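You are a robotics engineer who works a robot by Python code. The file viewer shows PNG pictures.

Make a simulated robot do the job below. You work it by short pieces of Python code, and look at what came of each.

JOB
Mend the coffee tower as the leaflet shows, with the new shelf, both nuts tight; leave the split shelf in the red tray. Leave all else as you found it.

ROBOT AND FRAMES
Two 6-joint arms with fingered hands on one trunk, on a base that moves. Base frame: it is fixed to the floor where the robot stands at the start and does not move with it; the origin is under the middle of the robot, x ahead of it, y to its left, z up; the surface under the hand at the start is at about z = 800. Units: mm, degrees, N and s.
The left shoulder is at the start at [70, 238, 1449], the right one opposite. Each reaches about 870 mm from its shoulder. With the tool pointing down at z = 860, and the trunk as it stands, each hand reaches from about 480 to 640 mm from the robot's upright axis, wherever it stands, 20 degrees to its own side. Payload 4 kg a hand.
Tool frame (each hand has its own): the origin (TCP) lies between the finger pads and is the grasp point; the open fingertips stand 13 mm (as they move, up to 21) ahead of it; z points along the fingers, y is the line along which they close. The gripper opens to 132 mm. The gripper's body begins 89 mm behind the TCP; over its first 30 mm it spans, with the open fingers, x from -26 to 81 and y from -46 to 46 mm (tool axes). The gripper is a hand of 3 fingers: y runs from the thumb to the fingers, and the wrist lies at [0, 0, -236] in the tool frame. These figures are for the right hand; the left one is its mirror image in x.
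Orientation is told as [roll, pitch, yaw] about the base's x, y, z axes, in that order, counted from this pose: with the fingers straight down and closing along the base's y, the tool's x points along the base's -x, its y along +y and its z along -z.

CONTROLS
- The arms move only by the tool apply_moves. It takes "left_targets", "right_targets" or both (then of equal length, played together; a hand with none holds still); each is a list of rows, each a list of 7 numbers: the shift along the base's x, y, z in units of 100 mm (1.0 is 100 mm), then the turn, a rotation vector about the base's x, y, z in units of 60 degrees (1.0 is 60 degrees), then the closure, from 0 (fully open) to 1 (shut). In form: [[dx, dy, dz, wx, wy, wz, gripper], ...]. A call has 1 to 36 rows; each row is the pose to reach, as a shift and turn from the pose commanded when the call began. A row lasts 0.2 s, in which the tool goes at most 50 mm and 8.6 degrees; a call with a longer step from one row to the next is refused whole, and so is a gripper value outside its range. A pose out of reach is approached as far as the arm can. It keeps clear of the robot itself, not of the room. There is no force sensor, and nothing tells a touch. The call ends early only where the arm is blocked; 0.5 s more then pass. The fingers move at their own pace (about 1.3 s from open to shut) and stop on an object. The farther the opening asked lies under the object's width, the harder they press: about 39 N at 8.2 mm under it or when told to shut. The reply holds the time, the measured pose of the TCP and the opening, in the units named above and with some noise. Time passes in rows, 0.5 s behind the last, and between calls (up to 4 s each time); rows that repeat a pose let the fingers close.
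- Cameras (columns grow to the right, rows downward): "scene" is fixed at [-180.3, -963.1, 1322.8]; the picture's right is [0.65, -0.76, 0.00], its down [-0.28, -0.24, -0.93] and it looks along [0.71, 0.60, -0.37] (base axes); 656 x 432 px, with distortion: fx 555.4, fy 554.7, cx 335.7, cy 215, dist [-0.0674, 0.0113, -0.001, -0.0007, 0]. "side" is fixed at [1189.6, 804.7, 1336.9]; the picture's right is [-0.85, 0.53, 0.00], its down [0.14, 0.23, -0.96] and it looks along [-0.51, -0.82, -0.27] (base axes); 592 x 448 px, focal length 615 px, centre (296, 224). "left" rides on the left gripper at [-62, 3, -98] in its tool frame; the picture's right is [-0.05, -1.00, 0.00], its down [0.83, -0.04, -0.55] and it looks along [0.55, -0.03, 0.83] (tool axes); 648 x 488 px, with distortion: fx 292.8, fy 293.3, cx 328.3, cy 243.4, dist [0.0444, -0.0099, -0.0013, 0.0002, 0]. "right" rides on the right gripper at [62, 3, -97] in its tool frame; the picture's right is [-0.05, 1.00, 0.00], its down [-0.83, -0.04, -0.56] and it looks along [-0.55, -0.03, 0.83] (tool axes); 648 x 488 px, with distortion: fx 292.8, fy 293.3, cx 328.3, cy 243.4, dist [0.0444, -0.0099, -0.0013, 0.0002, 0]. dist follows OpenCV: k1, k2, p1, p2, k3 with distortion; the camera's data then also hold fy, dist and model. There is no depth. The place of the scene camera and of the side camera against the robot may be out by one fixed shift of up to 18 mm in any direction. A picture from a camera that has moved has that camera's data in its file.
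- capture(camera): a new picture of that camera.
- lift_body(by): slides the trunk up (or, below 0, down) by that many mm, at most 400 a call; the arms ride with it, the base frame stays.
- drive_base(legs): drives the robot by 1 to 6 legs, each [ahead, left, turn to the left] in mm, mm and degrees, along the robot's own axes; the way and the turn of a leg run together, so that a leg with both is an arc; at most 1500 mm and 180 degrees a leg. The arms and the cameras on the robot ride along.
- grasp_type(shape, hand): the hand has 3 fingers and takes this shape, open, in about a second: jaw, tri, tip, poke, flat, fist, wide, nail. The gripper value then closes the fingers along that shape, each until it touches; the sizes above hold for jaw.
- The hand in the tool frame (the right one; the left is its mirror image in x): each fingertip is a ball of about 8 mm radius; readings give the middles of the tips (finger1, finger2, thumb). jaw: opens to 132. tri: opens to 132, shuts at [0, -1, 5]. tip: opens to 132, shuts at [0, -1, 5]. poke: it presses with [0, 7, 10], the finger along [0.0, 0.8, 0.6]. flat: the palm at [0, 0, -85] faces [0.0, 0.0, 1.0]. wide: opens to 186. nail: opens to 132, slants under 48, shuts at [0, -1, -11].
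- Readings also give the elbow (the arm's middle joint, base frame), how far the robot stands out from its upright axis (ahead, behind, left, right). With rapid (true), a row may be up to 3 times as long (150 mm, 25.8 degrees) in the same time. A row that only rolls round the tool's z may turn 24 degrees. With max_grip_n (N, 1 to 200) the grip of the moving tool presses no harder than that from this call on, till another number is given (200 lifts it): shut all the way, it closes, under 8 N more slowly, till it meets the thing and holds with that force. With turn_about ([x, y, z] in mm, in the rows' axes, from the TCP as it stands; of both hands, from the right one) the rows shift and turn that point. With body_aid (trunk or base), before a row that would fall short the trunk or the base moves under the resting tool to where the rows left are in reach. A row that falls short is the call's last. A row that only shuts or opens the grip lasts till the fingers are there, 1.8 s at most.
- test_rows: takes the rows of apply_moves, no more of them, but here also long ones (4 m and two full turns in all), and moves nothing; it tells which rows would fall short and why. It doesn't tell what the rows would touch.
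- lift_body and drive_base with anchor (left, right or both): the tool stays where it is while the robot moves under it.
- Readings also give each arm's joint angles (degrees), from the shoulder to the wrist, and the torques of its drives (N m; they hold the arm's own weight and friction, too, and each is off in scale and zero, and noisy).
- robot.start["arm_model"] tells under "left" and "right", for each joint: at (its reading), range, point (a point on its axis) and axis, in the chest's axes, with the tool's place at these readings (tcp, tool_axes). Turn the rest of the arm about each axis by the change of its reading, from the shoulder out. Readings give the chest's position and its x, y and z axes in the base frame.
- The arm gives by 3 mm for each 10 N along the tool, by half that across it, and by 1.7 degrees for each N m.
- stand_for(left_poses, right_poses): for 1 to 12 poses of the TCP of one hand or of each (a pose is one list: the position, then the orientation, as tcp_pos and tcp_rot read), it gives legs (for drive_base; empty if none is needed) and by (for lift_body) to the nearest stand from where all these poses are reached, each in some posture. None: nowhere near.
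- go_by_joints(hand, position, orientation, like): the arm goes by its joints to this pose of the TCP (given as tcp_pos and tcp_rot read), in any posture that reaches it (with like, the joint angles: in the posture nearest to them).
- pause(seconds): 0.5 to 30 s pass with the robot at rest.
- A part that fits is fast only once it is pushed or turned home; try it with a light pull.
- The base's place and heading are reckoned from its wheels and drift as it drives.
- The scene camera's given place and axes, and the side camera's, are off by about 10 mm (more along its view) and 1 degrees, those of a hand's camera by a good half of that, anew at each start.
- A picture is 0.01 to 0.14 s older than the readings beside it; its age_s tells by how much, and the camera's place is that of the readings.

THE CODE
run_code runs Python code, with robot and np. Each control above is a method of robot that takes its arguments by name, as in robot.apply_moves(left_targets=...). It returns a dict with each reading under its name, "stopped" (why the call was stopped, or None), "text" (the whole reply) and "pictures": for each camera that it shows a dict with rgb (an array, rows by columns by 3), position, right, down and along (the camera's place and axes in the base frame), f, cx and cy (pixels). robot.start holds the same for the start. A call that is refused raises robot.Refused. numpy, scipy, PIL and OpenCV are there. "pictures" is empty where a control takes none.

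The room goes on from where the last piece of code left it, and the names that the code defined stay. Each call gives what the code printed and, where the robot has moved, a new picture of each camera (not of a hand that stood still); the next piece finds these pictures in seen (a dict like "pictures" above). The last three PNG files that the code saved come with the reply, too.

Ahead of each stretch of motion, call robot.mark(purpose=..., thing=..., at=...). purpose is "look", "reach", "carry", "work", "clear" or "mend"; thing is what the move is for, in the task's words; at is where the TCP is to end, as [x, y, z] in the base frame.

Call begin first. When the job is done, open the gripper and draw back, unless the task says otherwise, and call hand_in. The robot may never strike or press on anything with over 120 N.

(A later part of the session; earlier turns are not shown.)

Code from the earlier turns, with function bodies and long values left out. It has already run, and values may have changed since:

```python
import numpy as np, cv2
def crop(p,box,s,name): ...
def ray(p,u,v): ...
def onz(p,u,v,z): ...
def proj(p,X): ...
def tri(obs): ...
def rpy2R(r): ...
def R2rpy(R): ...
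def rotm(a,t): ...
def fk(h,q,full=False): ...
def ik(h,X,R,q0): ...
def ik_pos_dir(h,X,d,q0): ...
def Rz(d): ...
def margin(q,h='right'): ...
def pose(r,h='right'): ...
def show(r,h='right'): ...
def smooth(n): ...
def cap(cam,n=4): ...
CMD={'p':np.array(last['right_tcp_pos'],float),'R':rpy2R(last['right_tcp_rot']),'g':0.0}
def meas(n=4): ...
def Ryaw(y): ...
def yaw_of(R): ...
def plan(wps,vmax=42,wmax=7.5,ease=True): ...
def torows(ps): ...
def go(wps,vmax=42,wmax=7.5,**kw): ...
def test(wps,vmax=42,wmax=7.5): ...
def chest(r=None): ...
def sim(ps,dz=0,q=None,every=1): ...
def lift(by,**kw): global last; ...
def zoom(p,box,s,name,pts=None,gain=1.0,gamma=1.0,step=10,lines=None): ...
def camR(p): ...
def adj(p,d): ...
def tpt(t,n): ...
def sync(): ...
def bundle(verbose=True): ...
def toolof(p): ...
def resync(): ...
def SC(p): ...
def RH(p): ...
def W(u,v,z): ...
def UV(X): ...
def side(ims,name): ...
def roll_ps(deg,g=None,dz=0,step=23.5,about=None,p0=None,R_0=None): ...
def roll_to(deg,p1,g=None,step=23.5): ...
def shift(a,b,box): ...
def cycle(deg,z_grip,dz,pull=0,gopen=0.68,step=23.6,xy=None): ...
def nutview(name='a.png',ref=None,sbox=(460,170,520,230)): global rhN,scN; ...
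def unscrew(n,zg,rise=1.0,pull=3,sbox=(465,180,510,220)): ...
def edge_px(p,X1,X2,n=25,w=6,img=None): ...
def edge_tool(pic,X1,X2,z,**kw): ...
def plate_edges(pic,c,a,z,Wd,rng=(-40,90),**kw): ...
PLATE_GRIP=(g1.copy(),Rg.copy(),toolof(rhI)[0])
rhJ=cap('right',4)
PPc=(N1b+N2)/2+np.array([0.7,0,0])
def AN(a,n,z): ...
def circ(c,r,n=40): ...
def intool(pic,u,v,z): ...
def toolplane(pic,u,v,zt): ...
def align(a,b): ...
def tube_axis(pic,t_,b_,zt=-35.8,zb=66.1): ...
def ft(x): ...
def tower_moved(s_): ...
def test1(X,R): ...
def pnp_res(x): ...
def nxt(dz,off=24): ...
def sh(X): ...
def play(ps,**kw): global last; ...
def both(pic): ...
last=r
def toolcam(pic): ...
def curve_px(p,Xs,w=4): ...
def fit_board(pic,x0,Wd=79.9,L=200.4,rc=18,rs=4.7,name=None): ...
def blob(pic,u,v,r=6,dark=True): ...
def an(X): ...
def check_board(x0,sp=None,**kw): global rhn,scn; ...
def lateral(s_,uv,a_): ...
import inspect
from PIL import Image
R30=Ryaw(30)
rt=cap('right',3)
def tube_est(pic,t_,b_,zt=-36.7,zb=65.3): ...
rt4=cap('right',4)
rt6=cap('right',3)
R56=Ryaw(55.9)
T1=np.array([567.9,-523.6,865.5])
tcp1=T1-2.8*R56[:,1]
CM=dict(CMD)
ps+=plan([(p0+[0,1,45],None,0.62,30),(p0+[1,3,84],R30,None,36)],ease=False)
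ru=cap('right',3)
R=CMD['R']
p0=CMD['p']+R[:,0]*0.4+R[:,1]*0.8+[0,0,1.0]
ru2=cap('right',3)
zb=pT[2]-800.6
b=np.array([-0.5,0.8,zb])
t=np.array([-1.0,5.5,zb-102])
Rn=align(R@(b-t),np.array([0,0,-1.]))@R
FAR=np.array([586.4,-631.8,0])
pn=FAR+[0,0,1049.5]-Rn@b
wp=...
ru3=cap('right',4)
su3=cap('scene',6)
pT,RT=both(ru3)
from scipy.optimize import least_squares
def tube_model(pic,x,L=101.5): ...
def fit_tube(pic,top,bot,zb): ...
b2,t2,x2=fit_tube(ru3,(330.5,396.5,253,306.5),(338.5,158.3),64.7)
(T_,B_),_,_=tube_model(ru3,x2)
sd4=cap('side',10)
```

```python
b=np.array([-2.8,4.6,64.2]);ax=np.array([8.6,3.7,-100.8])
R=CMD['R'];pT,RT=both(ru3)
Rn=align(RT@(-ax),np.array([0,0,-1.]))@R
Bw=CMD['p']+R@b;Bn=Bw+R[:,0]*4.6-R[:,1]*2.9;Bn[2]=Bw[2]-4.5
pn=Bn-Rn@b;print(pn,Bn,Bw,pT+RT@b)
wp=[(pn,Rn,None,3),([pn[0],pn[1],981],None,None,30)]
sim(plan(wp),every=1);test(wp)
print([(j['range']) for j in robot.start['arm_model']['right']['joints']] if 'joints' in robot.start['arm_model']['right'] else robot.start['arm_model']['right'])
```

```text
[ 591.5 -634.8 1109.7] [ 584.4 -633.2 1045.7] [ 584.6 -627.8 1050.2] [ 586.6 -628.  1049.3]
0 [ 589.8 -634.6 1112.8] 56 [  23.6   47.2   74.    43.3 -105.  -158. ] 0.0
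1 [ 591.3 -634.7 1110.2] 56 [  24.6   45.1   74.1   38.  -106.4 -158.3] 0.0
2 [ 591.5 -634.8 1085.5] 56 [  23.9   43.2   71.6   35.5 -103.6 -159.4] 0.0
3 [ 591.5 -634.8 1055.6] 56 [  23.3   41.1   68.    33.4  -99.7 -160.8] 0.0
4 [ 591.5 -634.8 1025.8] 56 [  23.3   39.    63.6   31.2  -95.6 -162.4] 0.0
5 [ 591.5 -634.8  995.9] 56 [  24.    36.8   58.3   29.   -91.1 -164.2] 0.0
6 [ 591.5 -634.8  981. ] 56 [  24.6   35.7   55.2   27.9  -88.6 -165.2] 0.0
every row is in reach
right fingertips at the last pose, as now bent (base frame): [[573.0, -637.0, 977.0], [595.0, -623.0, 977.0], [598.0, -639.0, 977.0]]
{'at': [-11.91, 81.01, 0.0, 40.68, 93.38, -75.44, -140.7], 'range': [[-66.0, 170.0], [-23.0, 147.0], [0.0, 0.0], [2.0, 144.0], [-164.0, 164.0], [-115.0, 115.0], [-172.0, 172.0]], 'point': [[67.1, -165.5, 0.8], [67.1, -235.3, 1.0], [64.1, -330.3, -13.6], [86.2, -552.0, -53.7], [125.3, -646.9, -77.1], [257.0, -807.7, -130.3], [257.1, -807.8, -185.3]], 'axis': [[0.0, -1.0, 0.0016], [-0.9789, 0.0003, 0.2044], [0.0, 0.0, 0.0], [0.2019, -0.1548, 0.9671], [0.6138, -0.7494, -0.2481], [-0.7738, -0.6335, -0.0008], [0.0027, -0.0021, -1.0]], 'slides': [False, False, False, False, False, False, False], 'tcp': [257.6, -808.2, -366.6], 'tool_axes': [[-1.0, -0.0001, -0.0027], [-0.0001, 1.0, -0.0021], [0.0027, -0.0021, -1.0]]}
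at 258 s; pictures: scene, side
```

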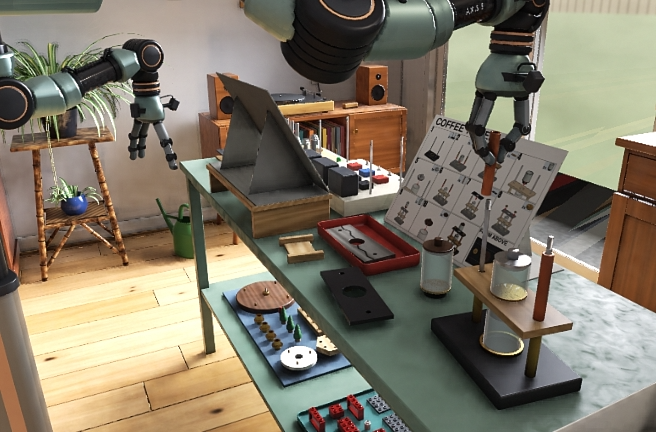

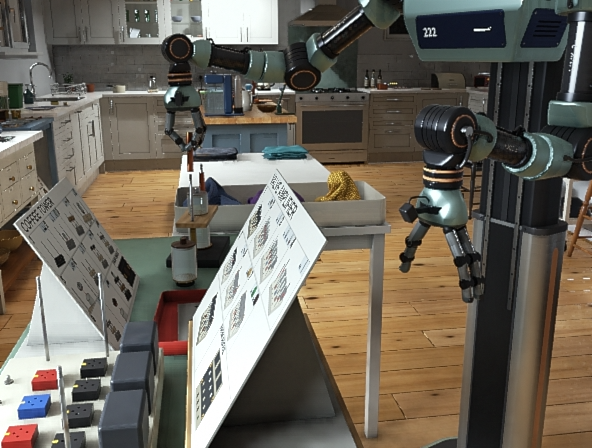

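```python
go([(pn,Rn,None,2.0)],wmax=1.4)
ru4=cap('right',4);su4=cap('scene',6);print(both(ru4))
side([zoom(ru3,(290,90,410,330),4,None,step=20),zoom(ru4,(290,90,410,330),4,None,step=20),zoom(su4,(465,115,520,230),8,None,step=10,gamma=.8)],'a.png')
side([zoom(ru4,(305,110,360,185),10,None,step=10),zoom(su4,(475,180,500,215),20,None,step=5,gamma=.8)],'b.png')
```

```text
t 260.3 stop None pos [592.2, -634.8, 1110.1] rot [2.0, 5.0, 55.9] w 4.3 q [24.1, 45.1, 0.0, 75.2, 37.7, -107.0, -157.6] chest [118.9, -79.3, 1489.6]
   err [ 0.7 -0.   0.4] [-0.   0.1  0. ]
(array([ 591.6, -635.2, 1110. ]), array([[-0.6, -0.8, -0.1],
       [-0.8,  0.6, -0.1],
       [ 0.1,  0. , -1. ]]))
at 260 s; pictures: scene, right, side, a.png, b.png
```

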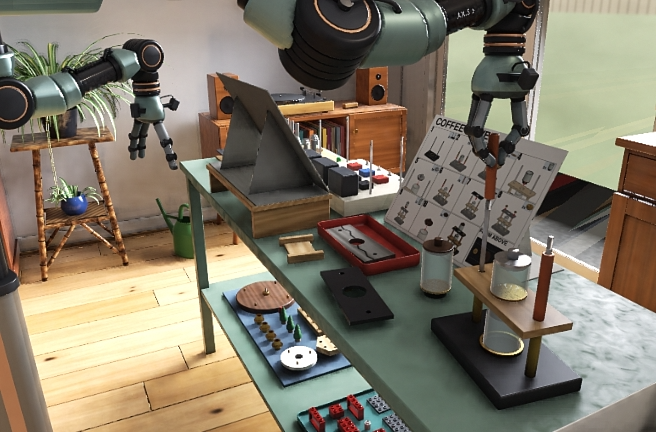

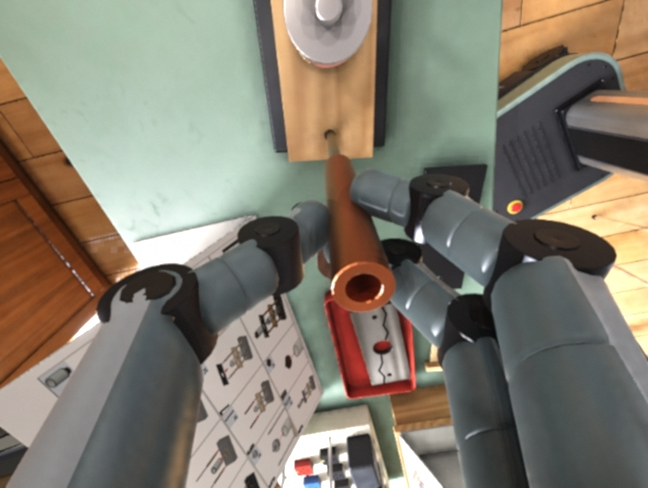

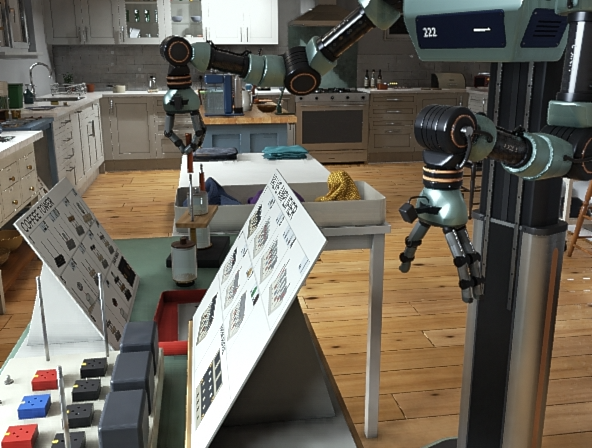

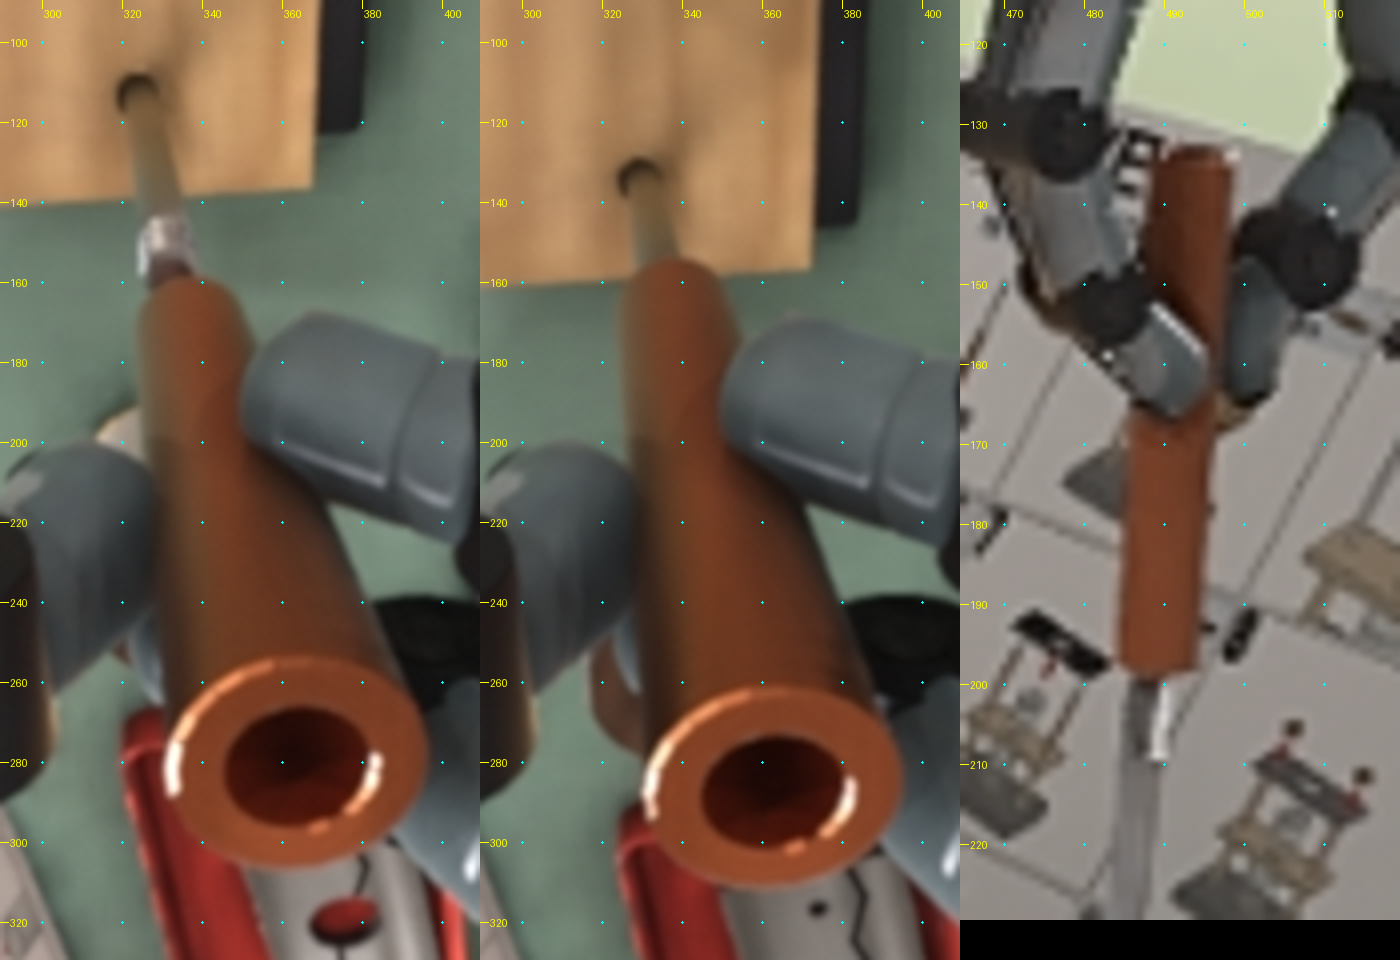

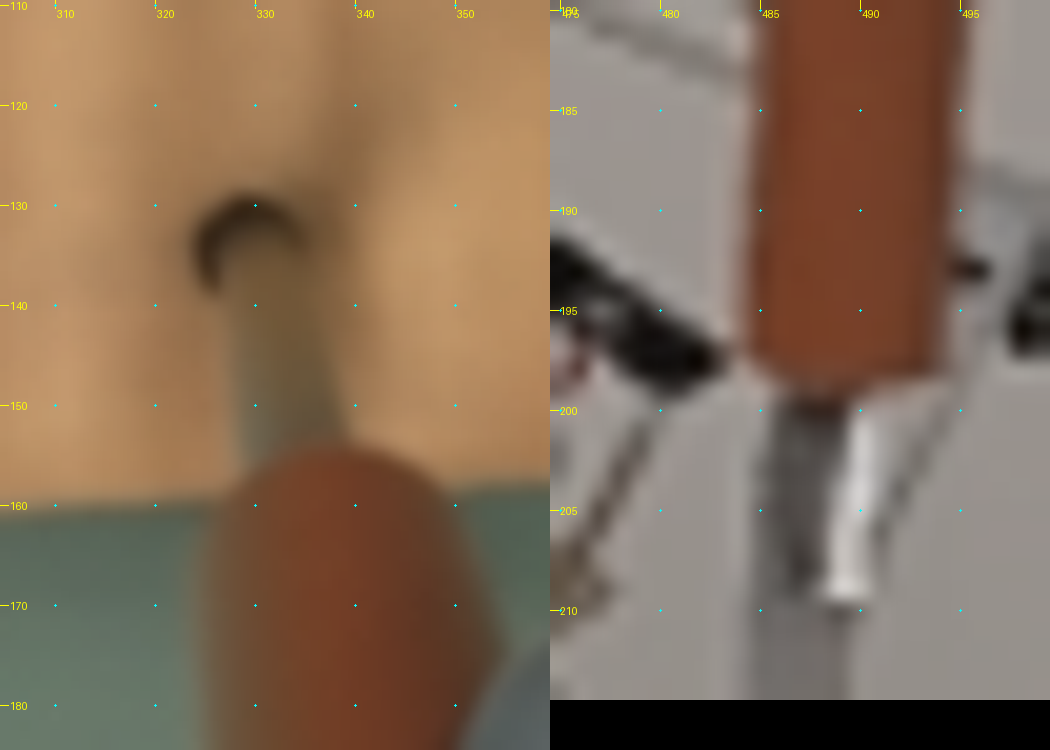

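```python
ru5=cap('right',4);su5=cap('scene',6)
print(shift(ru4,ru5,(325,250,400,320)),shift(ru4,ru5,(320,148,356,170)))
b2,t2,x2=fit_tube(ru5,(330.7,395,260.7,311.3),(338.7,153.7),64.2)
pT,RT=both(ru5);print(pT+RT@b2,pT+RT@t2)
(T_,B_),_,_=tube_model(ru5,x2)
print(lateral(su5,(488,199),78.2),lateral(su5,(489.1,197.5),78.2),lateral(su5,(493.7,134),78.2))
print('rod from ru3',onz(RH(ru3),331.5,159,1041.5),onz(RH(ru3),330.5,143,1022.7)-4*toolof(ru3)[1][:,0])
print('hole',onz(RH(ru3),324,107.7,917.3)-4.7*toolof(ru3)[1][:,0],onz(RH(ru5),329.6,128.7,917.3)-4.7*toolof(ru5)[1][:,0])
rodl=[[586.6,-632.6,z] for z in (917.3,1041.5)]
side([zoom(ru5,(290,110,420,330),5,None,step=20,lines=[T_,B_,proj(RH(ru5),rodl)])],'a.png');print(proj(RH(ru5),rodl))
```

```text
[0.009999999776482582, 0.0] [-0.029999999329447746, -0.009999999776482582]
b [-1.6  4.8 63.5] t [  5.1   8.3 -37.7] res [ 0.5 -0.5  0.1 -0.1  0.  -0.  -0.7]
[ 583.6 -634.6 1046.7] [ 584.9 -632.7 1148.2]
(-0.27, 1041.3) (-1.71, 1043.9) (0.47, 1143.9)
rod from ru3 [ 587.2 -632.3 1041.5] [ 587.  -631.6 1022.7]
hole [ 586.8 -632.8  917.3] [ 584.9 -634.2  916.9]
[[329.4 136.8]
 [335.6 173.2]]
at 260 s; pictures: a.png
```

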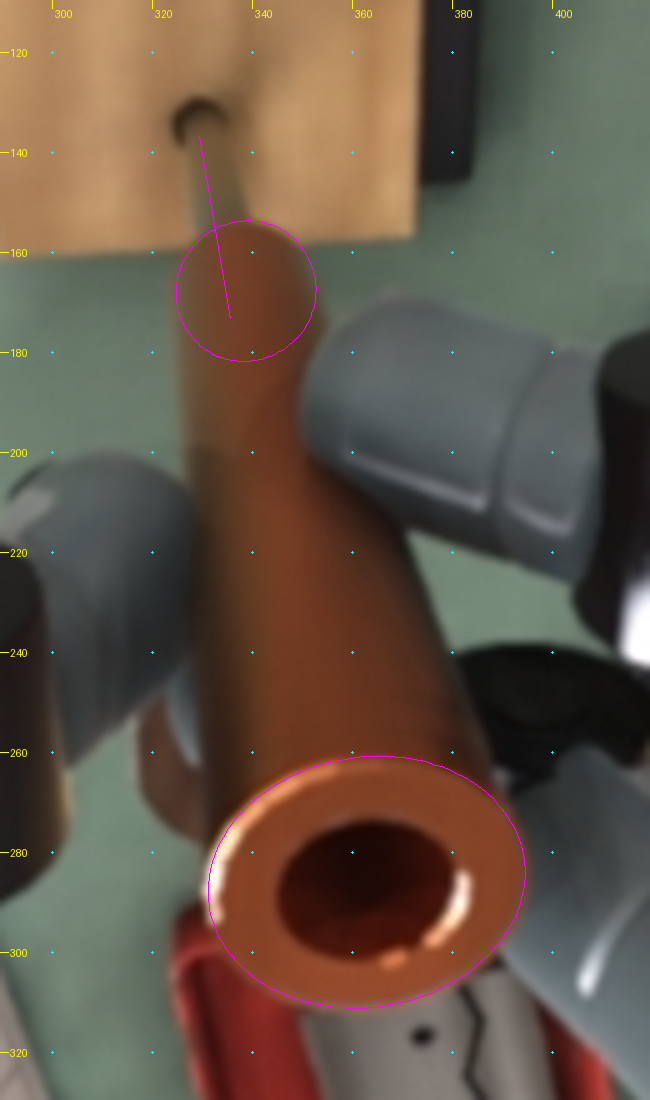

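```python
b=np.array([-0.4,4.8,64.2]);ax=np.array([4.8,3.5,-101.])
R=CMD['R']
Rn=align(R@(-ax),np.array([0,0,-1.]))@R
Bw=CMD['p']+R@b;Bn=Bw-R56[:,0]*3.2-R56[:,1]*1.0
pn=Bn-Rn@b;print(pn,Bn)
go([(pn,Rn,None,1.5)],wmax=0.9)
ru6=cap('right',4);su6=cap('scene',6);print(both(ru6))
print(shift(ru5,ru6,(325,250,400,320)),shift(ru5,ru6,(320,148,356,170)))
side([zoom(ru5,(290,90,410,330),4,None,step=20),zoom(ru6,(290,90,410,330),4,None,step=20),zoom(su6,(465,115,520,230),8,None,step=10,gamma=.8)],'a.png')
side([zoom(ru6,(305,110,360,185),10,None,step=10),zoom(su6,(475,180,500,215),20,None,step=5,gamma=.8)],'b.png')
```

```text
[ 592.8 -634.8 1109.9] [ 585.5 -633.  1045.9]
t 261.2 stop None pos [593.1, -634.1, 1108.1] rot [2.4, 2.8, 55.9] w 4.3 q [24.2, 45.9, 0.0, 74.3, 40.4, -105.8, -157.9] chest [118.7, -79.4, 1489.6]
   err [ 0.3  0.7 -1.8] [0.2 0.4 0. ]
(array([ 593.3, -634.3, 1108.5]), array([[-0.6, -0.8, -0.1],
       [-0.8,  0.6, -0. ],
       [ 0.1,  0. , -1. ]]))
[0.20999999344348907, 0.09000000357627869] [-3.9600000381469727, -9.149999618530273]
at 261 s; pictures: scene, side, a.png, b.png
```

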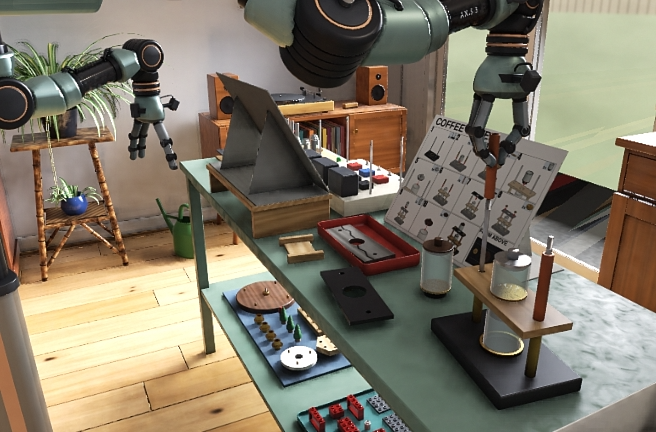

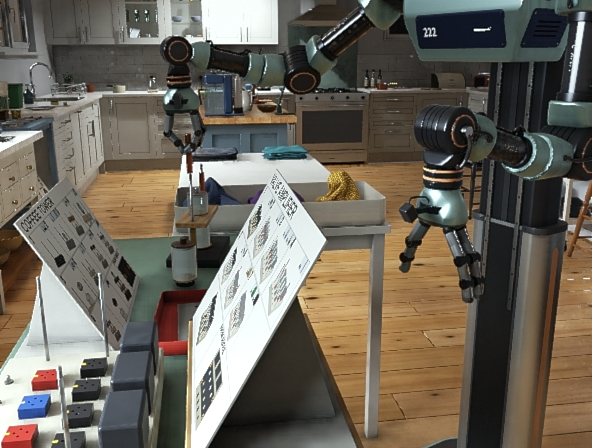

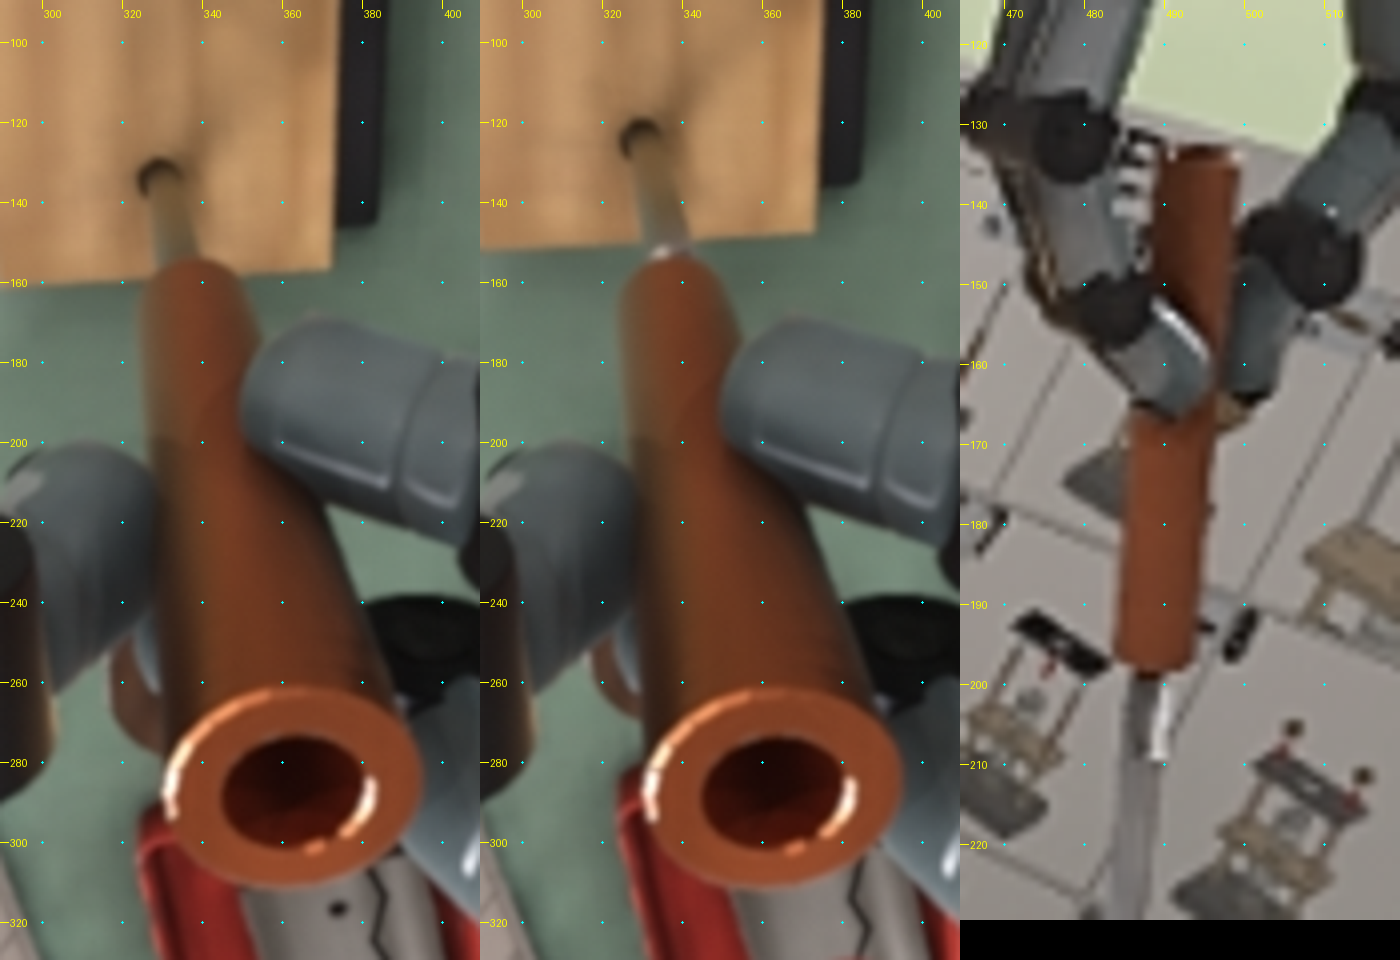

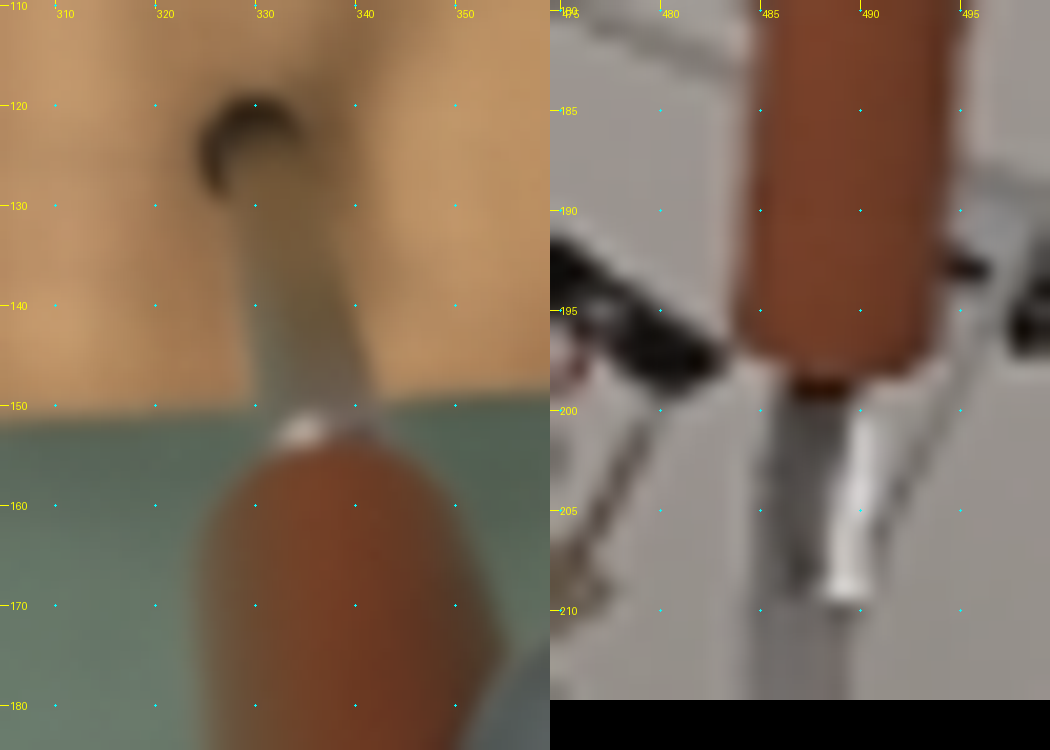

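```python
def rel(pic,ts,tb,zb):
    pT,RT=toolof(pic);rod=onz(RH(pic),*ts,1022.7);h=RT[:,0].copy();h[2]=0;h/=np.linalg.norm(h);rod=rod-4*h
    B=pT+RT@(toolplane(pic,*tb,zb)-[7.5,0,0]);d=B-rod;d[2]=0;return RT.T@d,B,rod
print(rel(rt4,(329,147.2),(331.2,153),65.3))
print(rel(ru6,(336,150.2),(338.5,153),64.2))
print(rel(ru3,(330.5,143),(338.5,158.3),64.2))
```

```text
(array([-0.1,  0.3,  0. ]), array([ 499.7, -760.9, 1045.7]), array([ 499.8, -761.2, 1022.7]))
(array([0.4, 0.2, 0. ]), array([ 586.3, -632. , 1045. ]), array([ 586.8, -631.8, 1022.7]))
(array([-4.4,  2.9,  0.2]), array([ 587.1, -626.4, 1049. ]), array([ 587. , -631.6, 1022.7]))
at 261 s; pictures: none, as the robot has not moved
```

```python
p1=CMD['p']-0.3*R56[:,0]
go([(p1+[0,0,-1],None,None,1.0),(p1+[0,0,-13],None,None,2.5)])
ru7=cap('right',3);su7=cap('scene',4);print(both(ru7))
side([zoom(ru6,(290,100,410,330),4,None,step=20),zoom(ru7,(290,100,410,330),4,None,step=20),zoom(su7,(465,115,520,230),8,None,step=10,gamma=.8)],'a.png')
```

```text
t 262.8 stop None pos [594.9, -634.8, 1094.9] rot [2.3, 2.8, 55.9] w 4.4 q [23.5, 45.1, 0.0, 73.2, 39.6, -104.2, -158.4] chest [118.8, -79.3, 1489.6]
   err [ 1.9 -0.3 -2. ] [0.1 0.3 0. ]
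(array([ 594.3, -634.2, 1095.8]), array([[-0.6, -0.8, -0.1],
       [-0.8,  0.6, -0. ],
       [ 0. ,  0. , -1. ]]))
at 263 s; pictures: scene, right, side, a.png
```

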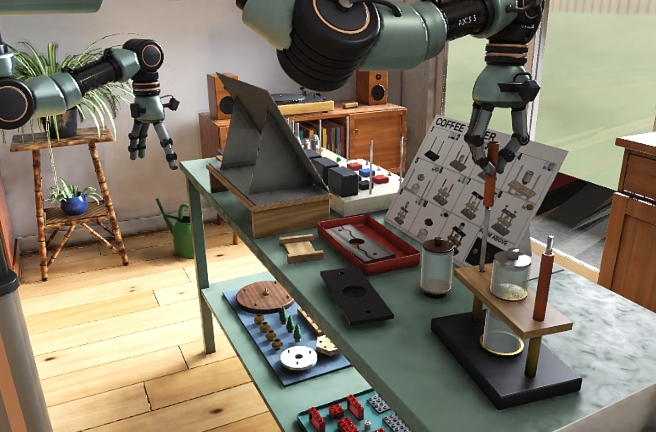

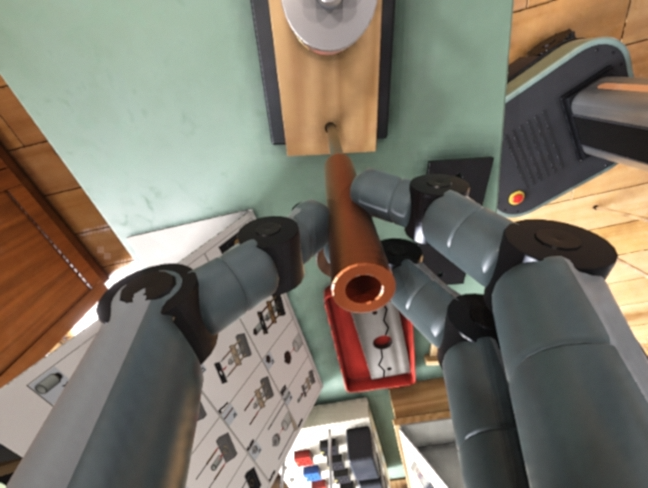

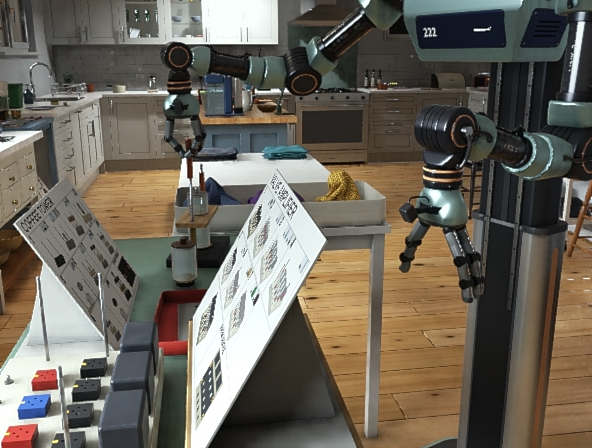

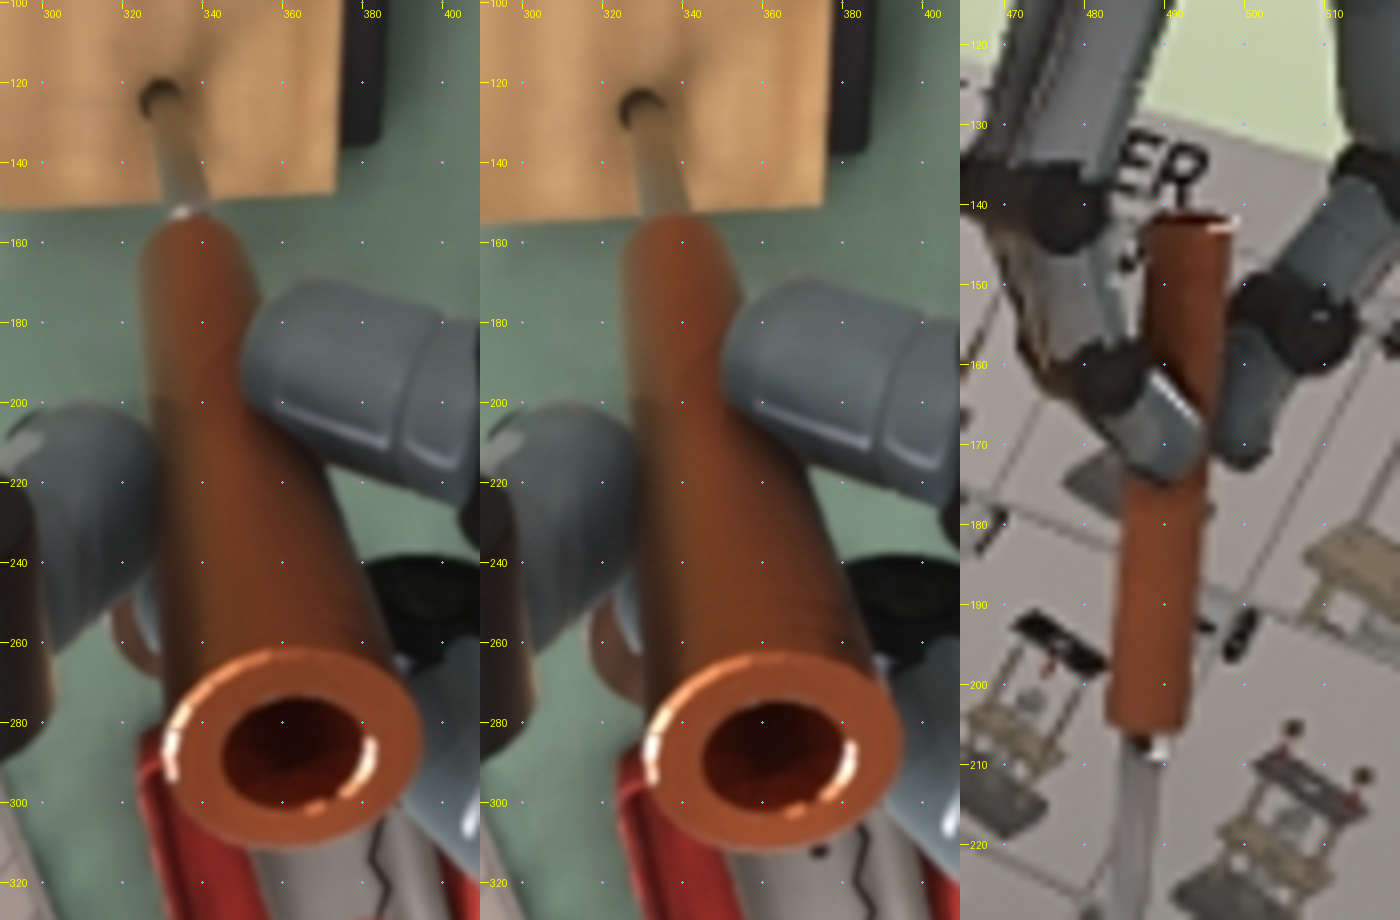

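```python
p1=CMD['p']+[-0.5,0,0]
go([([p1[0],p1[1],1072],None,None,10),([p1[0],p1[1],992],None,None,17),([p1[0],p1[1],981.2],None,None,4)])
ru8=cap('right',3);su8=cap('scene',4);print(both(ru8));tower_moved(su8)
side([zoom(ru8,(290,120,420,420),3,None,step=20),zoom(su8,(455,180,525,290),8,None,step=10,gamma=.8)],'a.png')
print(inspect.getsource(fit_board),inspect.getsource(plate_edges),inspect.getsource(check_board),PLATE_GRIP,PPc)
```

```text
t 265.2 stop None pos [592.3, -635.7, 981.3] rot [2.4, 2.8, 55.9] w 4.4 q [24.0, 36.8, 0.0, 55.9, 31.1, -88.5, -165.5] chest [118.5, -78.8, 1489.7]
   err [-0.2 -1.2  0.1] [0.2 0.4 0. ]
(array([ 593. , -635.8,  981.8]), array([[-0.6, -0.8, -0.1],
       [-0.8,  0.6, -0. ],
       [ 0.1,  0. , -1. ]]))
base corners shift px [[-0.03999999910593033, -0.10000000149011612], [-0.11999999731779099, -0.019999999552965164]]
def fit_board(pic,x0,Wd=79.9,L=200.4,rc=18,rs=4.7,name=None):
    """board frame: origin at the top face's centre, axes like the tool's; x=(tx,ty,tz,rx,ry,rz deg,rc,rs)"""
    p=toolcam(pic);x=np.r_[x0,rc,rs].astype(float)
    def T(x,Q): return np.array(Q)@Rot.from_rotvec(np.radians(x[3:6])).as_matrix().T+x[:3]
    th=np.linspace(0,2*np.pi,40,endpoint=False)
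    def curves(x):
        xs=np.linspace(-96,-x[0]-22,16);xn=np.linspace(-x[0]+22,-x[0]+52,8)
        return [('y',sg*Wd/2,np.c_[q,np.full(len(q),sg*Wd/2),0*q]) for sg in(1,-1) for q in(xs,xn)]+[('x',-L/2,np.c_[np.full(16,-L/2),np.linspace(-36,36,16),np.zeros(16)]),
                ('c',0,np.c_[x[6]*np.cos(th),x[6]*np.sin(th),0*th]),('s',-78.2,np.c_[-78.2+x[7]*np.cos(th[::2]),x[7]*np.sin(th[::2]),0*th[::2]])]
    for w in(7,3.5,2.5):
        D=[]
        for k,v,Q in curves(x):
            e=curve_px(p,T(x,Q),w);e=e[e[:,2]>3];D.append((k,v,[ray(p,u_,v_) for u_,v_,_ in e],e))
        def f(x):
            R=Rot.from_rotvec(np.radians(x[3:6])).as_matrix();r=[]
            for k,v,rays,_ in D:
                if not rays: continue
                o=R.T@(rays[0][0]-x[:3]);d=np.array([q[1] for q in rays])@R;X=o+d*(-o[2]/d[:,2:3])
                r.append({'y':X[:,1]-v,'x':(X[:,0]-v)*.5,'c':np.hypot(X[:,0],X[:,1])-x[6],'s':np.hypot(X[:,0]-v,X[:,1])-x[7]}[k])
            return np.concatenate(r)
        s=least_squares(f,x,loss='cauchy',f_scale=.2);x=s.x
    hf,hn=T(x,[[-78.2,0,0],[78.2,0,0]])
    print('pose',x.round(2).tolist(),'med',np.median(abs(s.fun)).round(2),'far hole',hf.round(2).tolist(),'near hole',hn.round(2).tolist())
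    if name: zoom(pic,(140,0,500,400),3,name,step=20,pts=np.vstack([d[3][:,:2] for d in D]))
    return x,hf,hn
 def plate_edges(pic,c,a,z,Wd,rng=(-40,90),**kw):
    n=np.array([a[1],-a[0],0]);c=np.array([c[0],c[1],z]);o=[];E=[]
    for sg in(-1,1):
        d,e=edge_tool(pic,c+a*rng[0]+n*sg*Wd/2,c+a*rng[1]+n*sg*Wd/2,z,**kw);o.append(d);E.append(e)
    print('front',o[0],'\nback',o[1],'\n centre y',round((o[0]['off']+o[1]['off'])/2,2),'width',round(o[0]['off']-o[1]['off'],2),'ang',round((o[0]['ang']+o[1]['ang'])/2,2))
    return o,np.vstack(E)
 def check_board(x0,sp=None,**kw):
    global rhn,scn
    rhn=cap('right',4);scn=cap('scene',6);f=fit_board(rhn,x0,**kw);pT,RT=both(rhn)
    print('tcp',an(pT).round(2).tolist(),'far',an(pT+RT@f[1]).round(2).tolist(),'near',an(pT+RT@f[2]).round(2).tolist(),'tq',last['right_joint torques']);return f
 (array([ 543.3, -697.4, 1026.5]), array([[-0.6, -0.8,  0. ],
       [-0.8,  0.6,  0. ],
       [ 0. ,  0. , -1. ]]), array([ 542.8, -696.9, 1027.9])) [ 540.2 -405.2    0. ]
at 265 s; pictures: scene, right, side, a.png
```

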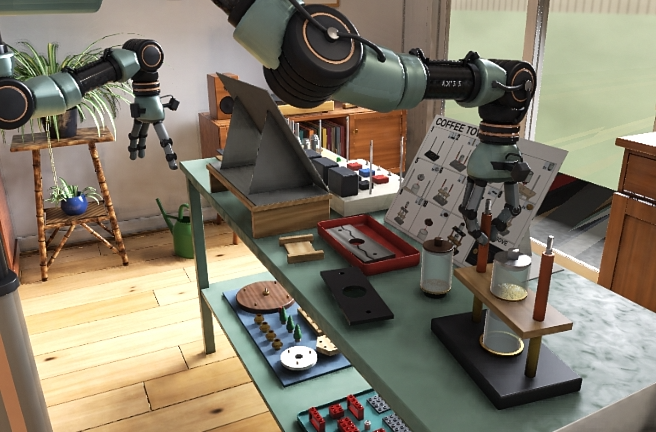

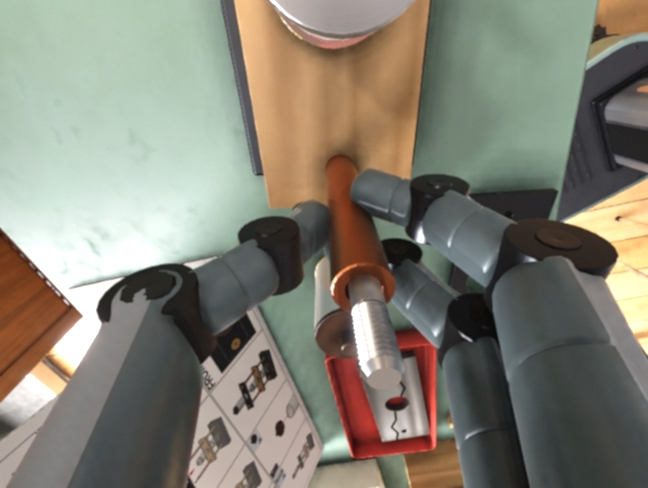

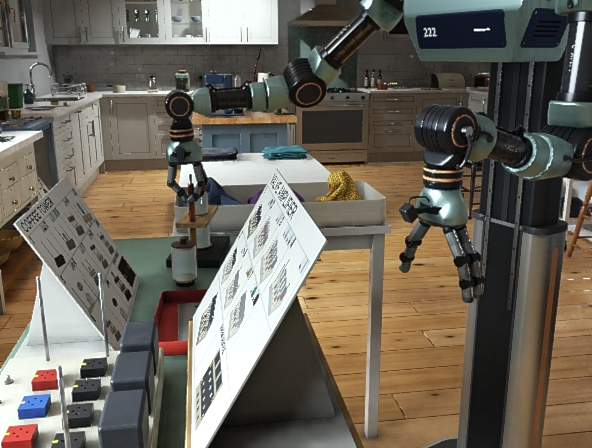

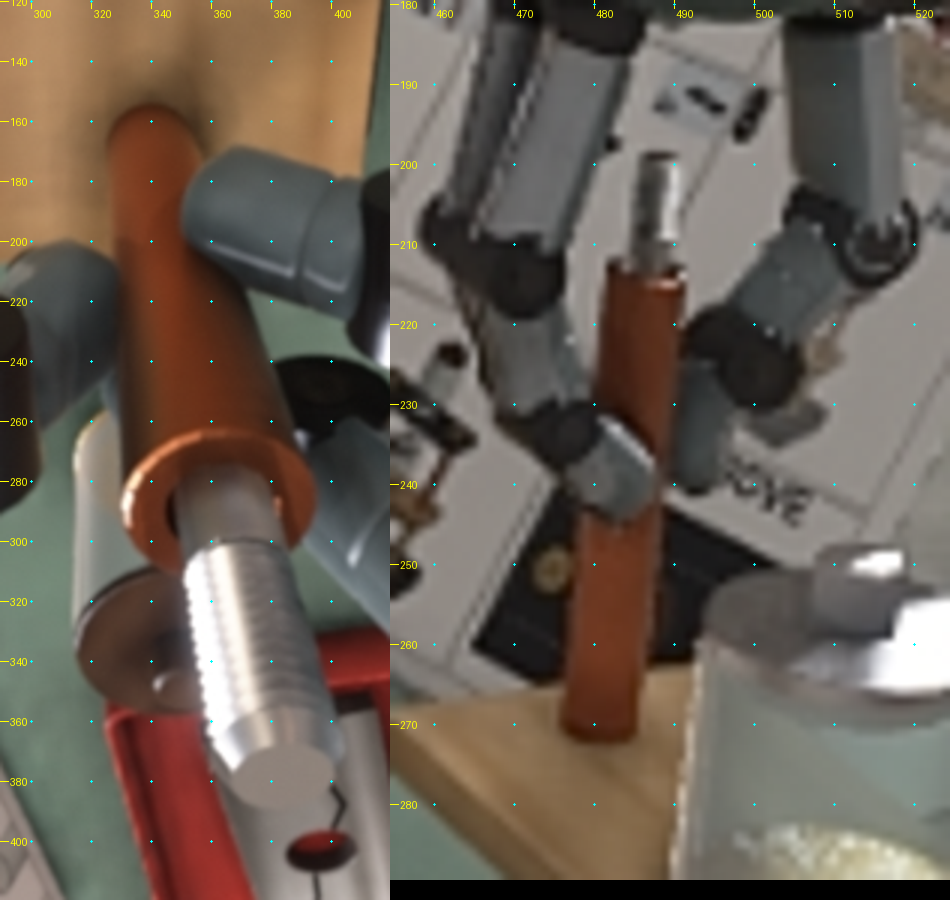

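```python
side([zoom(ru,(390,110,648,410),3,None,step=20,gamma=.7)],'a.png')
for n_ in ('rhH','rhI','rhJ','rhK','rhK2'):
    pT,RT=toolof(globals()[n_]);print(n_,pT,round(yaw_of(RT),1))
side([Image.fromarray(globals()[n_]['rgb']).resize((486,366)) for n_ in ('rhI','rhJ','rhK','rhK2')],'b.png')
for uv in[(448.5,137),(645,125),(406,394),(461.5,379)]: X=onz(RH(ru),*uv,821.2);print(X,an(X))
print(an(PPc))
```

```text
rhH [ 542.6 -696.1 1046.4] 55.5
rhI [ 542.8 -696.9 1027.9] 55.7
rhJ [ 543.9 -698.  1059.7] 55.7
rhK [ 538.2 -405.1  822.9] 55.7
rhK2 [ 540.5 -405.4  821.2] 55.8
[ 517.8 -511.2  821.2] [ 139.6 -125.4  821.2]
[ 452.8 -466.9  821.2] [ 139.6 -204.1  821.2]
[ 629.5 -344.3  821.2] [ 340.4 -127.   821.2]
[ 585.4 -338.4  821.2] [ 320.5 -166.9  821.2]
[ 239.8 -166.6    0. ]
at 265 s; pictures: a.png, b.png
```

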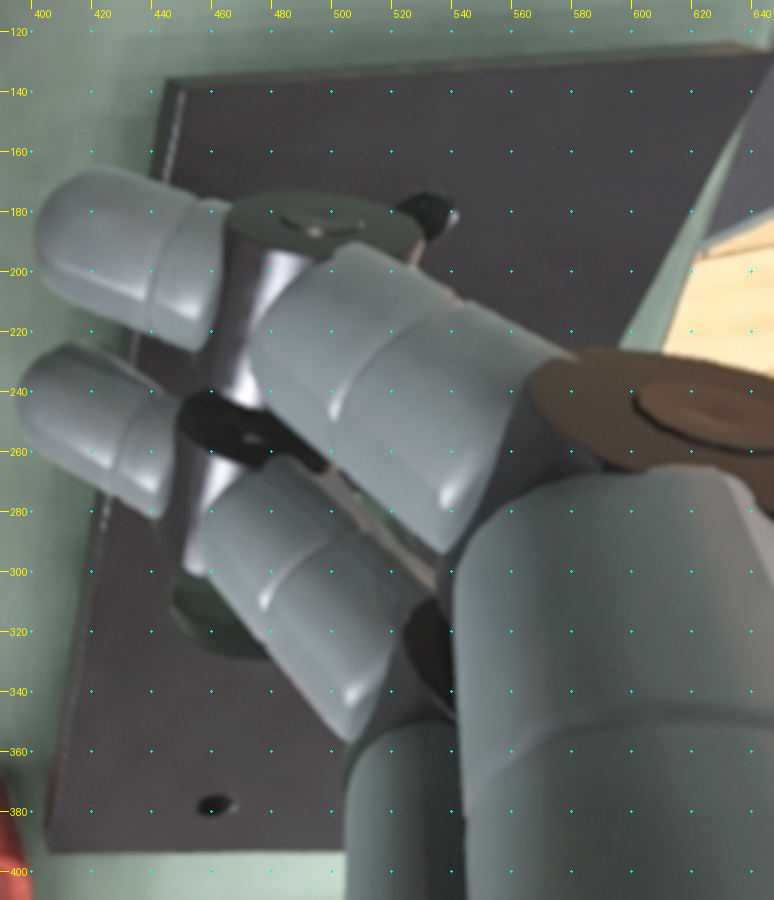

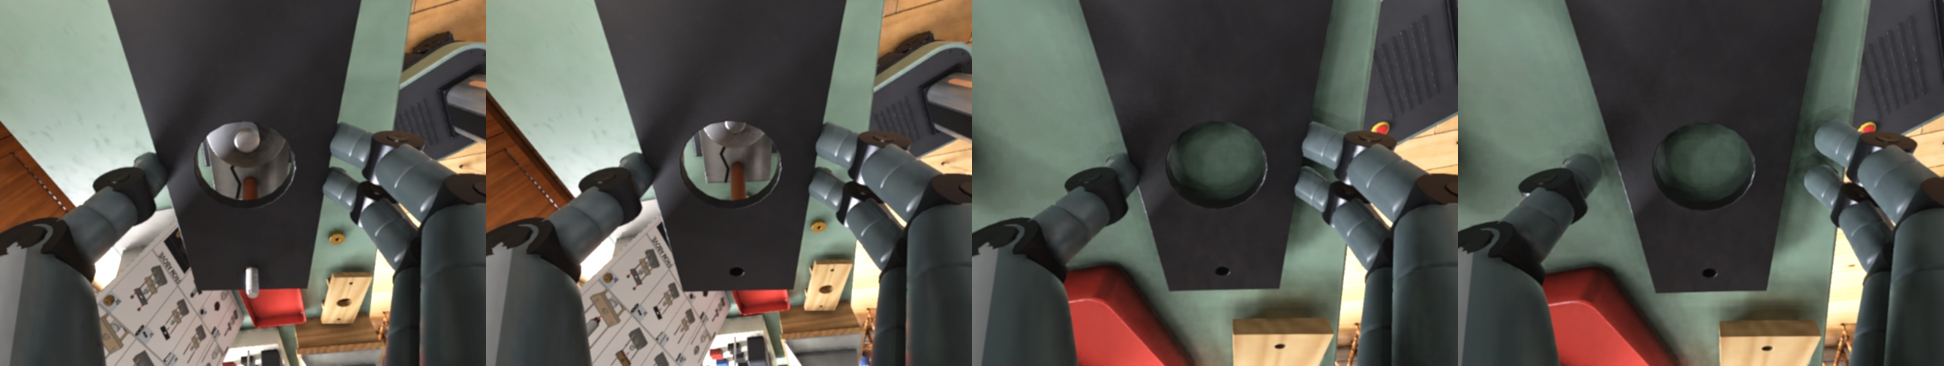

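```python
robot.mark(purpose="clear",thing="copper tube",at=[587,-632,1068])
p0=CMD['p'].copy();R=CMD['R']
ps=[(p0,R,0.85),(p0,R,0.62)]
CM=dict(CMD);CMD['g']=0.62
ps+=plan([(p0+[-2,1,45],None,0.6,30),(p0+[-4,3,88],R56,None,36)],ease=False);CMD.update(CM)
play(ps)
pp=np.array([540.0,-405.0,822.8]);Rp=Ryaw(55.8)
robot.mark(purpose="reach",thing="top plate",at=pp.tolist())
wp=[(np.array([575,-570,1060.]),Rp,0.45,42),(np.array([548,-445,935.]),None,0.25,44),(pp+[0,-2,55],None,None,36),(pp+[0,0,9],None,None,20),(pp,None,None,6)]
sim(plan(wp),every=3)
go(wp)
rp=cap('right',4);print(both(rp))
f=fit_board(rp,[0,0,1.5,0,0,0],Wd=79.2,L=199.9,rc=23,rs=4.6,name='a.png')
f0=fit_board(rhJ,[0,0,2,0,0,0],Wd=79.2,L=199.9,rc=23,rs=4.6)
```

```text
t 268.4 stop None pos [589.5, -631.0, 1067.1] rot [0.3, -0.1, 55.9] w 52.0 q [18.1, 46.1, 0.0, 74.5, 43.6, -97.2, -157.2] chest [117.2, -80.6, 1490.2]
   err [ 1.   0.5 -2.1] [0.3 0.2 0. ]
0 [ 584.3 -612.4 1066.3] 56 [  16.3   45.2   77.8   43.4  -97.6 -154.7] 0.0
3 [ 563.2 -515.2 1005.2] 56 [   7.3   33.8   89.    33.8  -96.5 -146.5] 0.0
6 [ 545.7 -434.3  918.8] 56 [   3.3   18.2   85.5   18.2  -89.1 -147.3] 0.0
9 [ 540.  -405.7  848.9] 56 [   4.6   11.6   72.9   11.8  -77.8 -149.4] 0.0
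12 [ 540.  -405.   822.8] 56 [   6.5   10.6   65.7   11.1  -72.6 -150.5] 0.0
t 271.6 stop None pos [541.9, -405.0, 821.2] rot [0.2, 0.0, 55.9] w 97.1 q [5.9, 10.7, 0.0, 66.7, 11.1, -73.1, -150.4] chest [117.7, -78.5, 1488.8]
   err [ 1.9  0.  -1.6] [0.1 0.2 0.1]
(array([ 541.5, -404.9,  821.8]), array([[-0.6, -0.8, -0. ],
       [-0.8,  0.6, -0. ],
       [ 0. ,  0. , -1. ]]))
pose [0.46, -1.06, -0.07, 0.19, -0.07, 0.04, 23.63, 4.61] med 0.11 far hole [-77.74, -1.11, -0.16] near hole [78.66, -1.01, 0.02]
pose [-0.51, -1.44, 0.81, -0.11, -0.58, -0.09, 23.55, 4.54] med 0.07 far hole [-78.71, -1.33, 0.02] near hole [77.68, -1.56, 1.61]
at 272 s; pictures: scene, right, side, a.png
```

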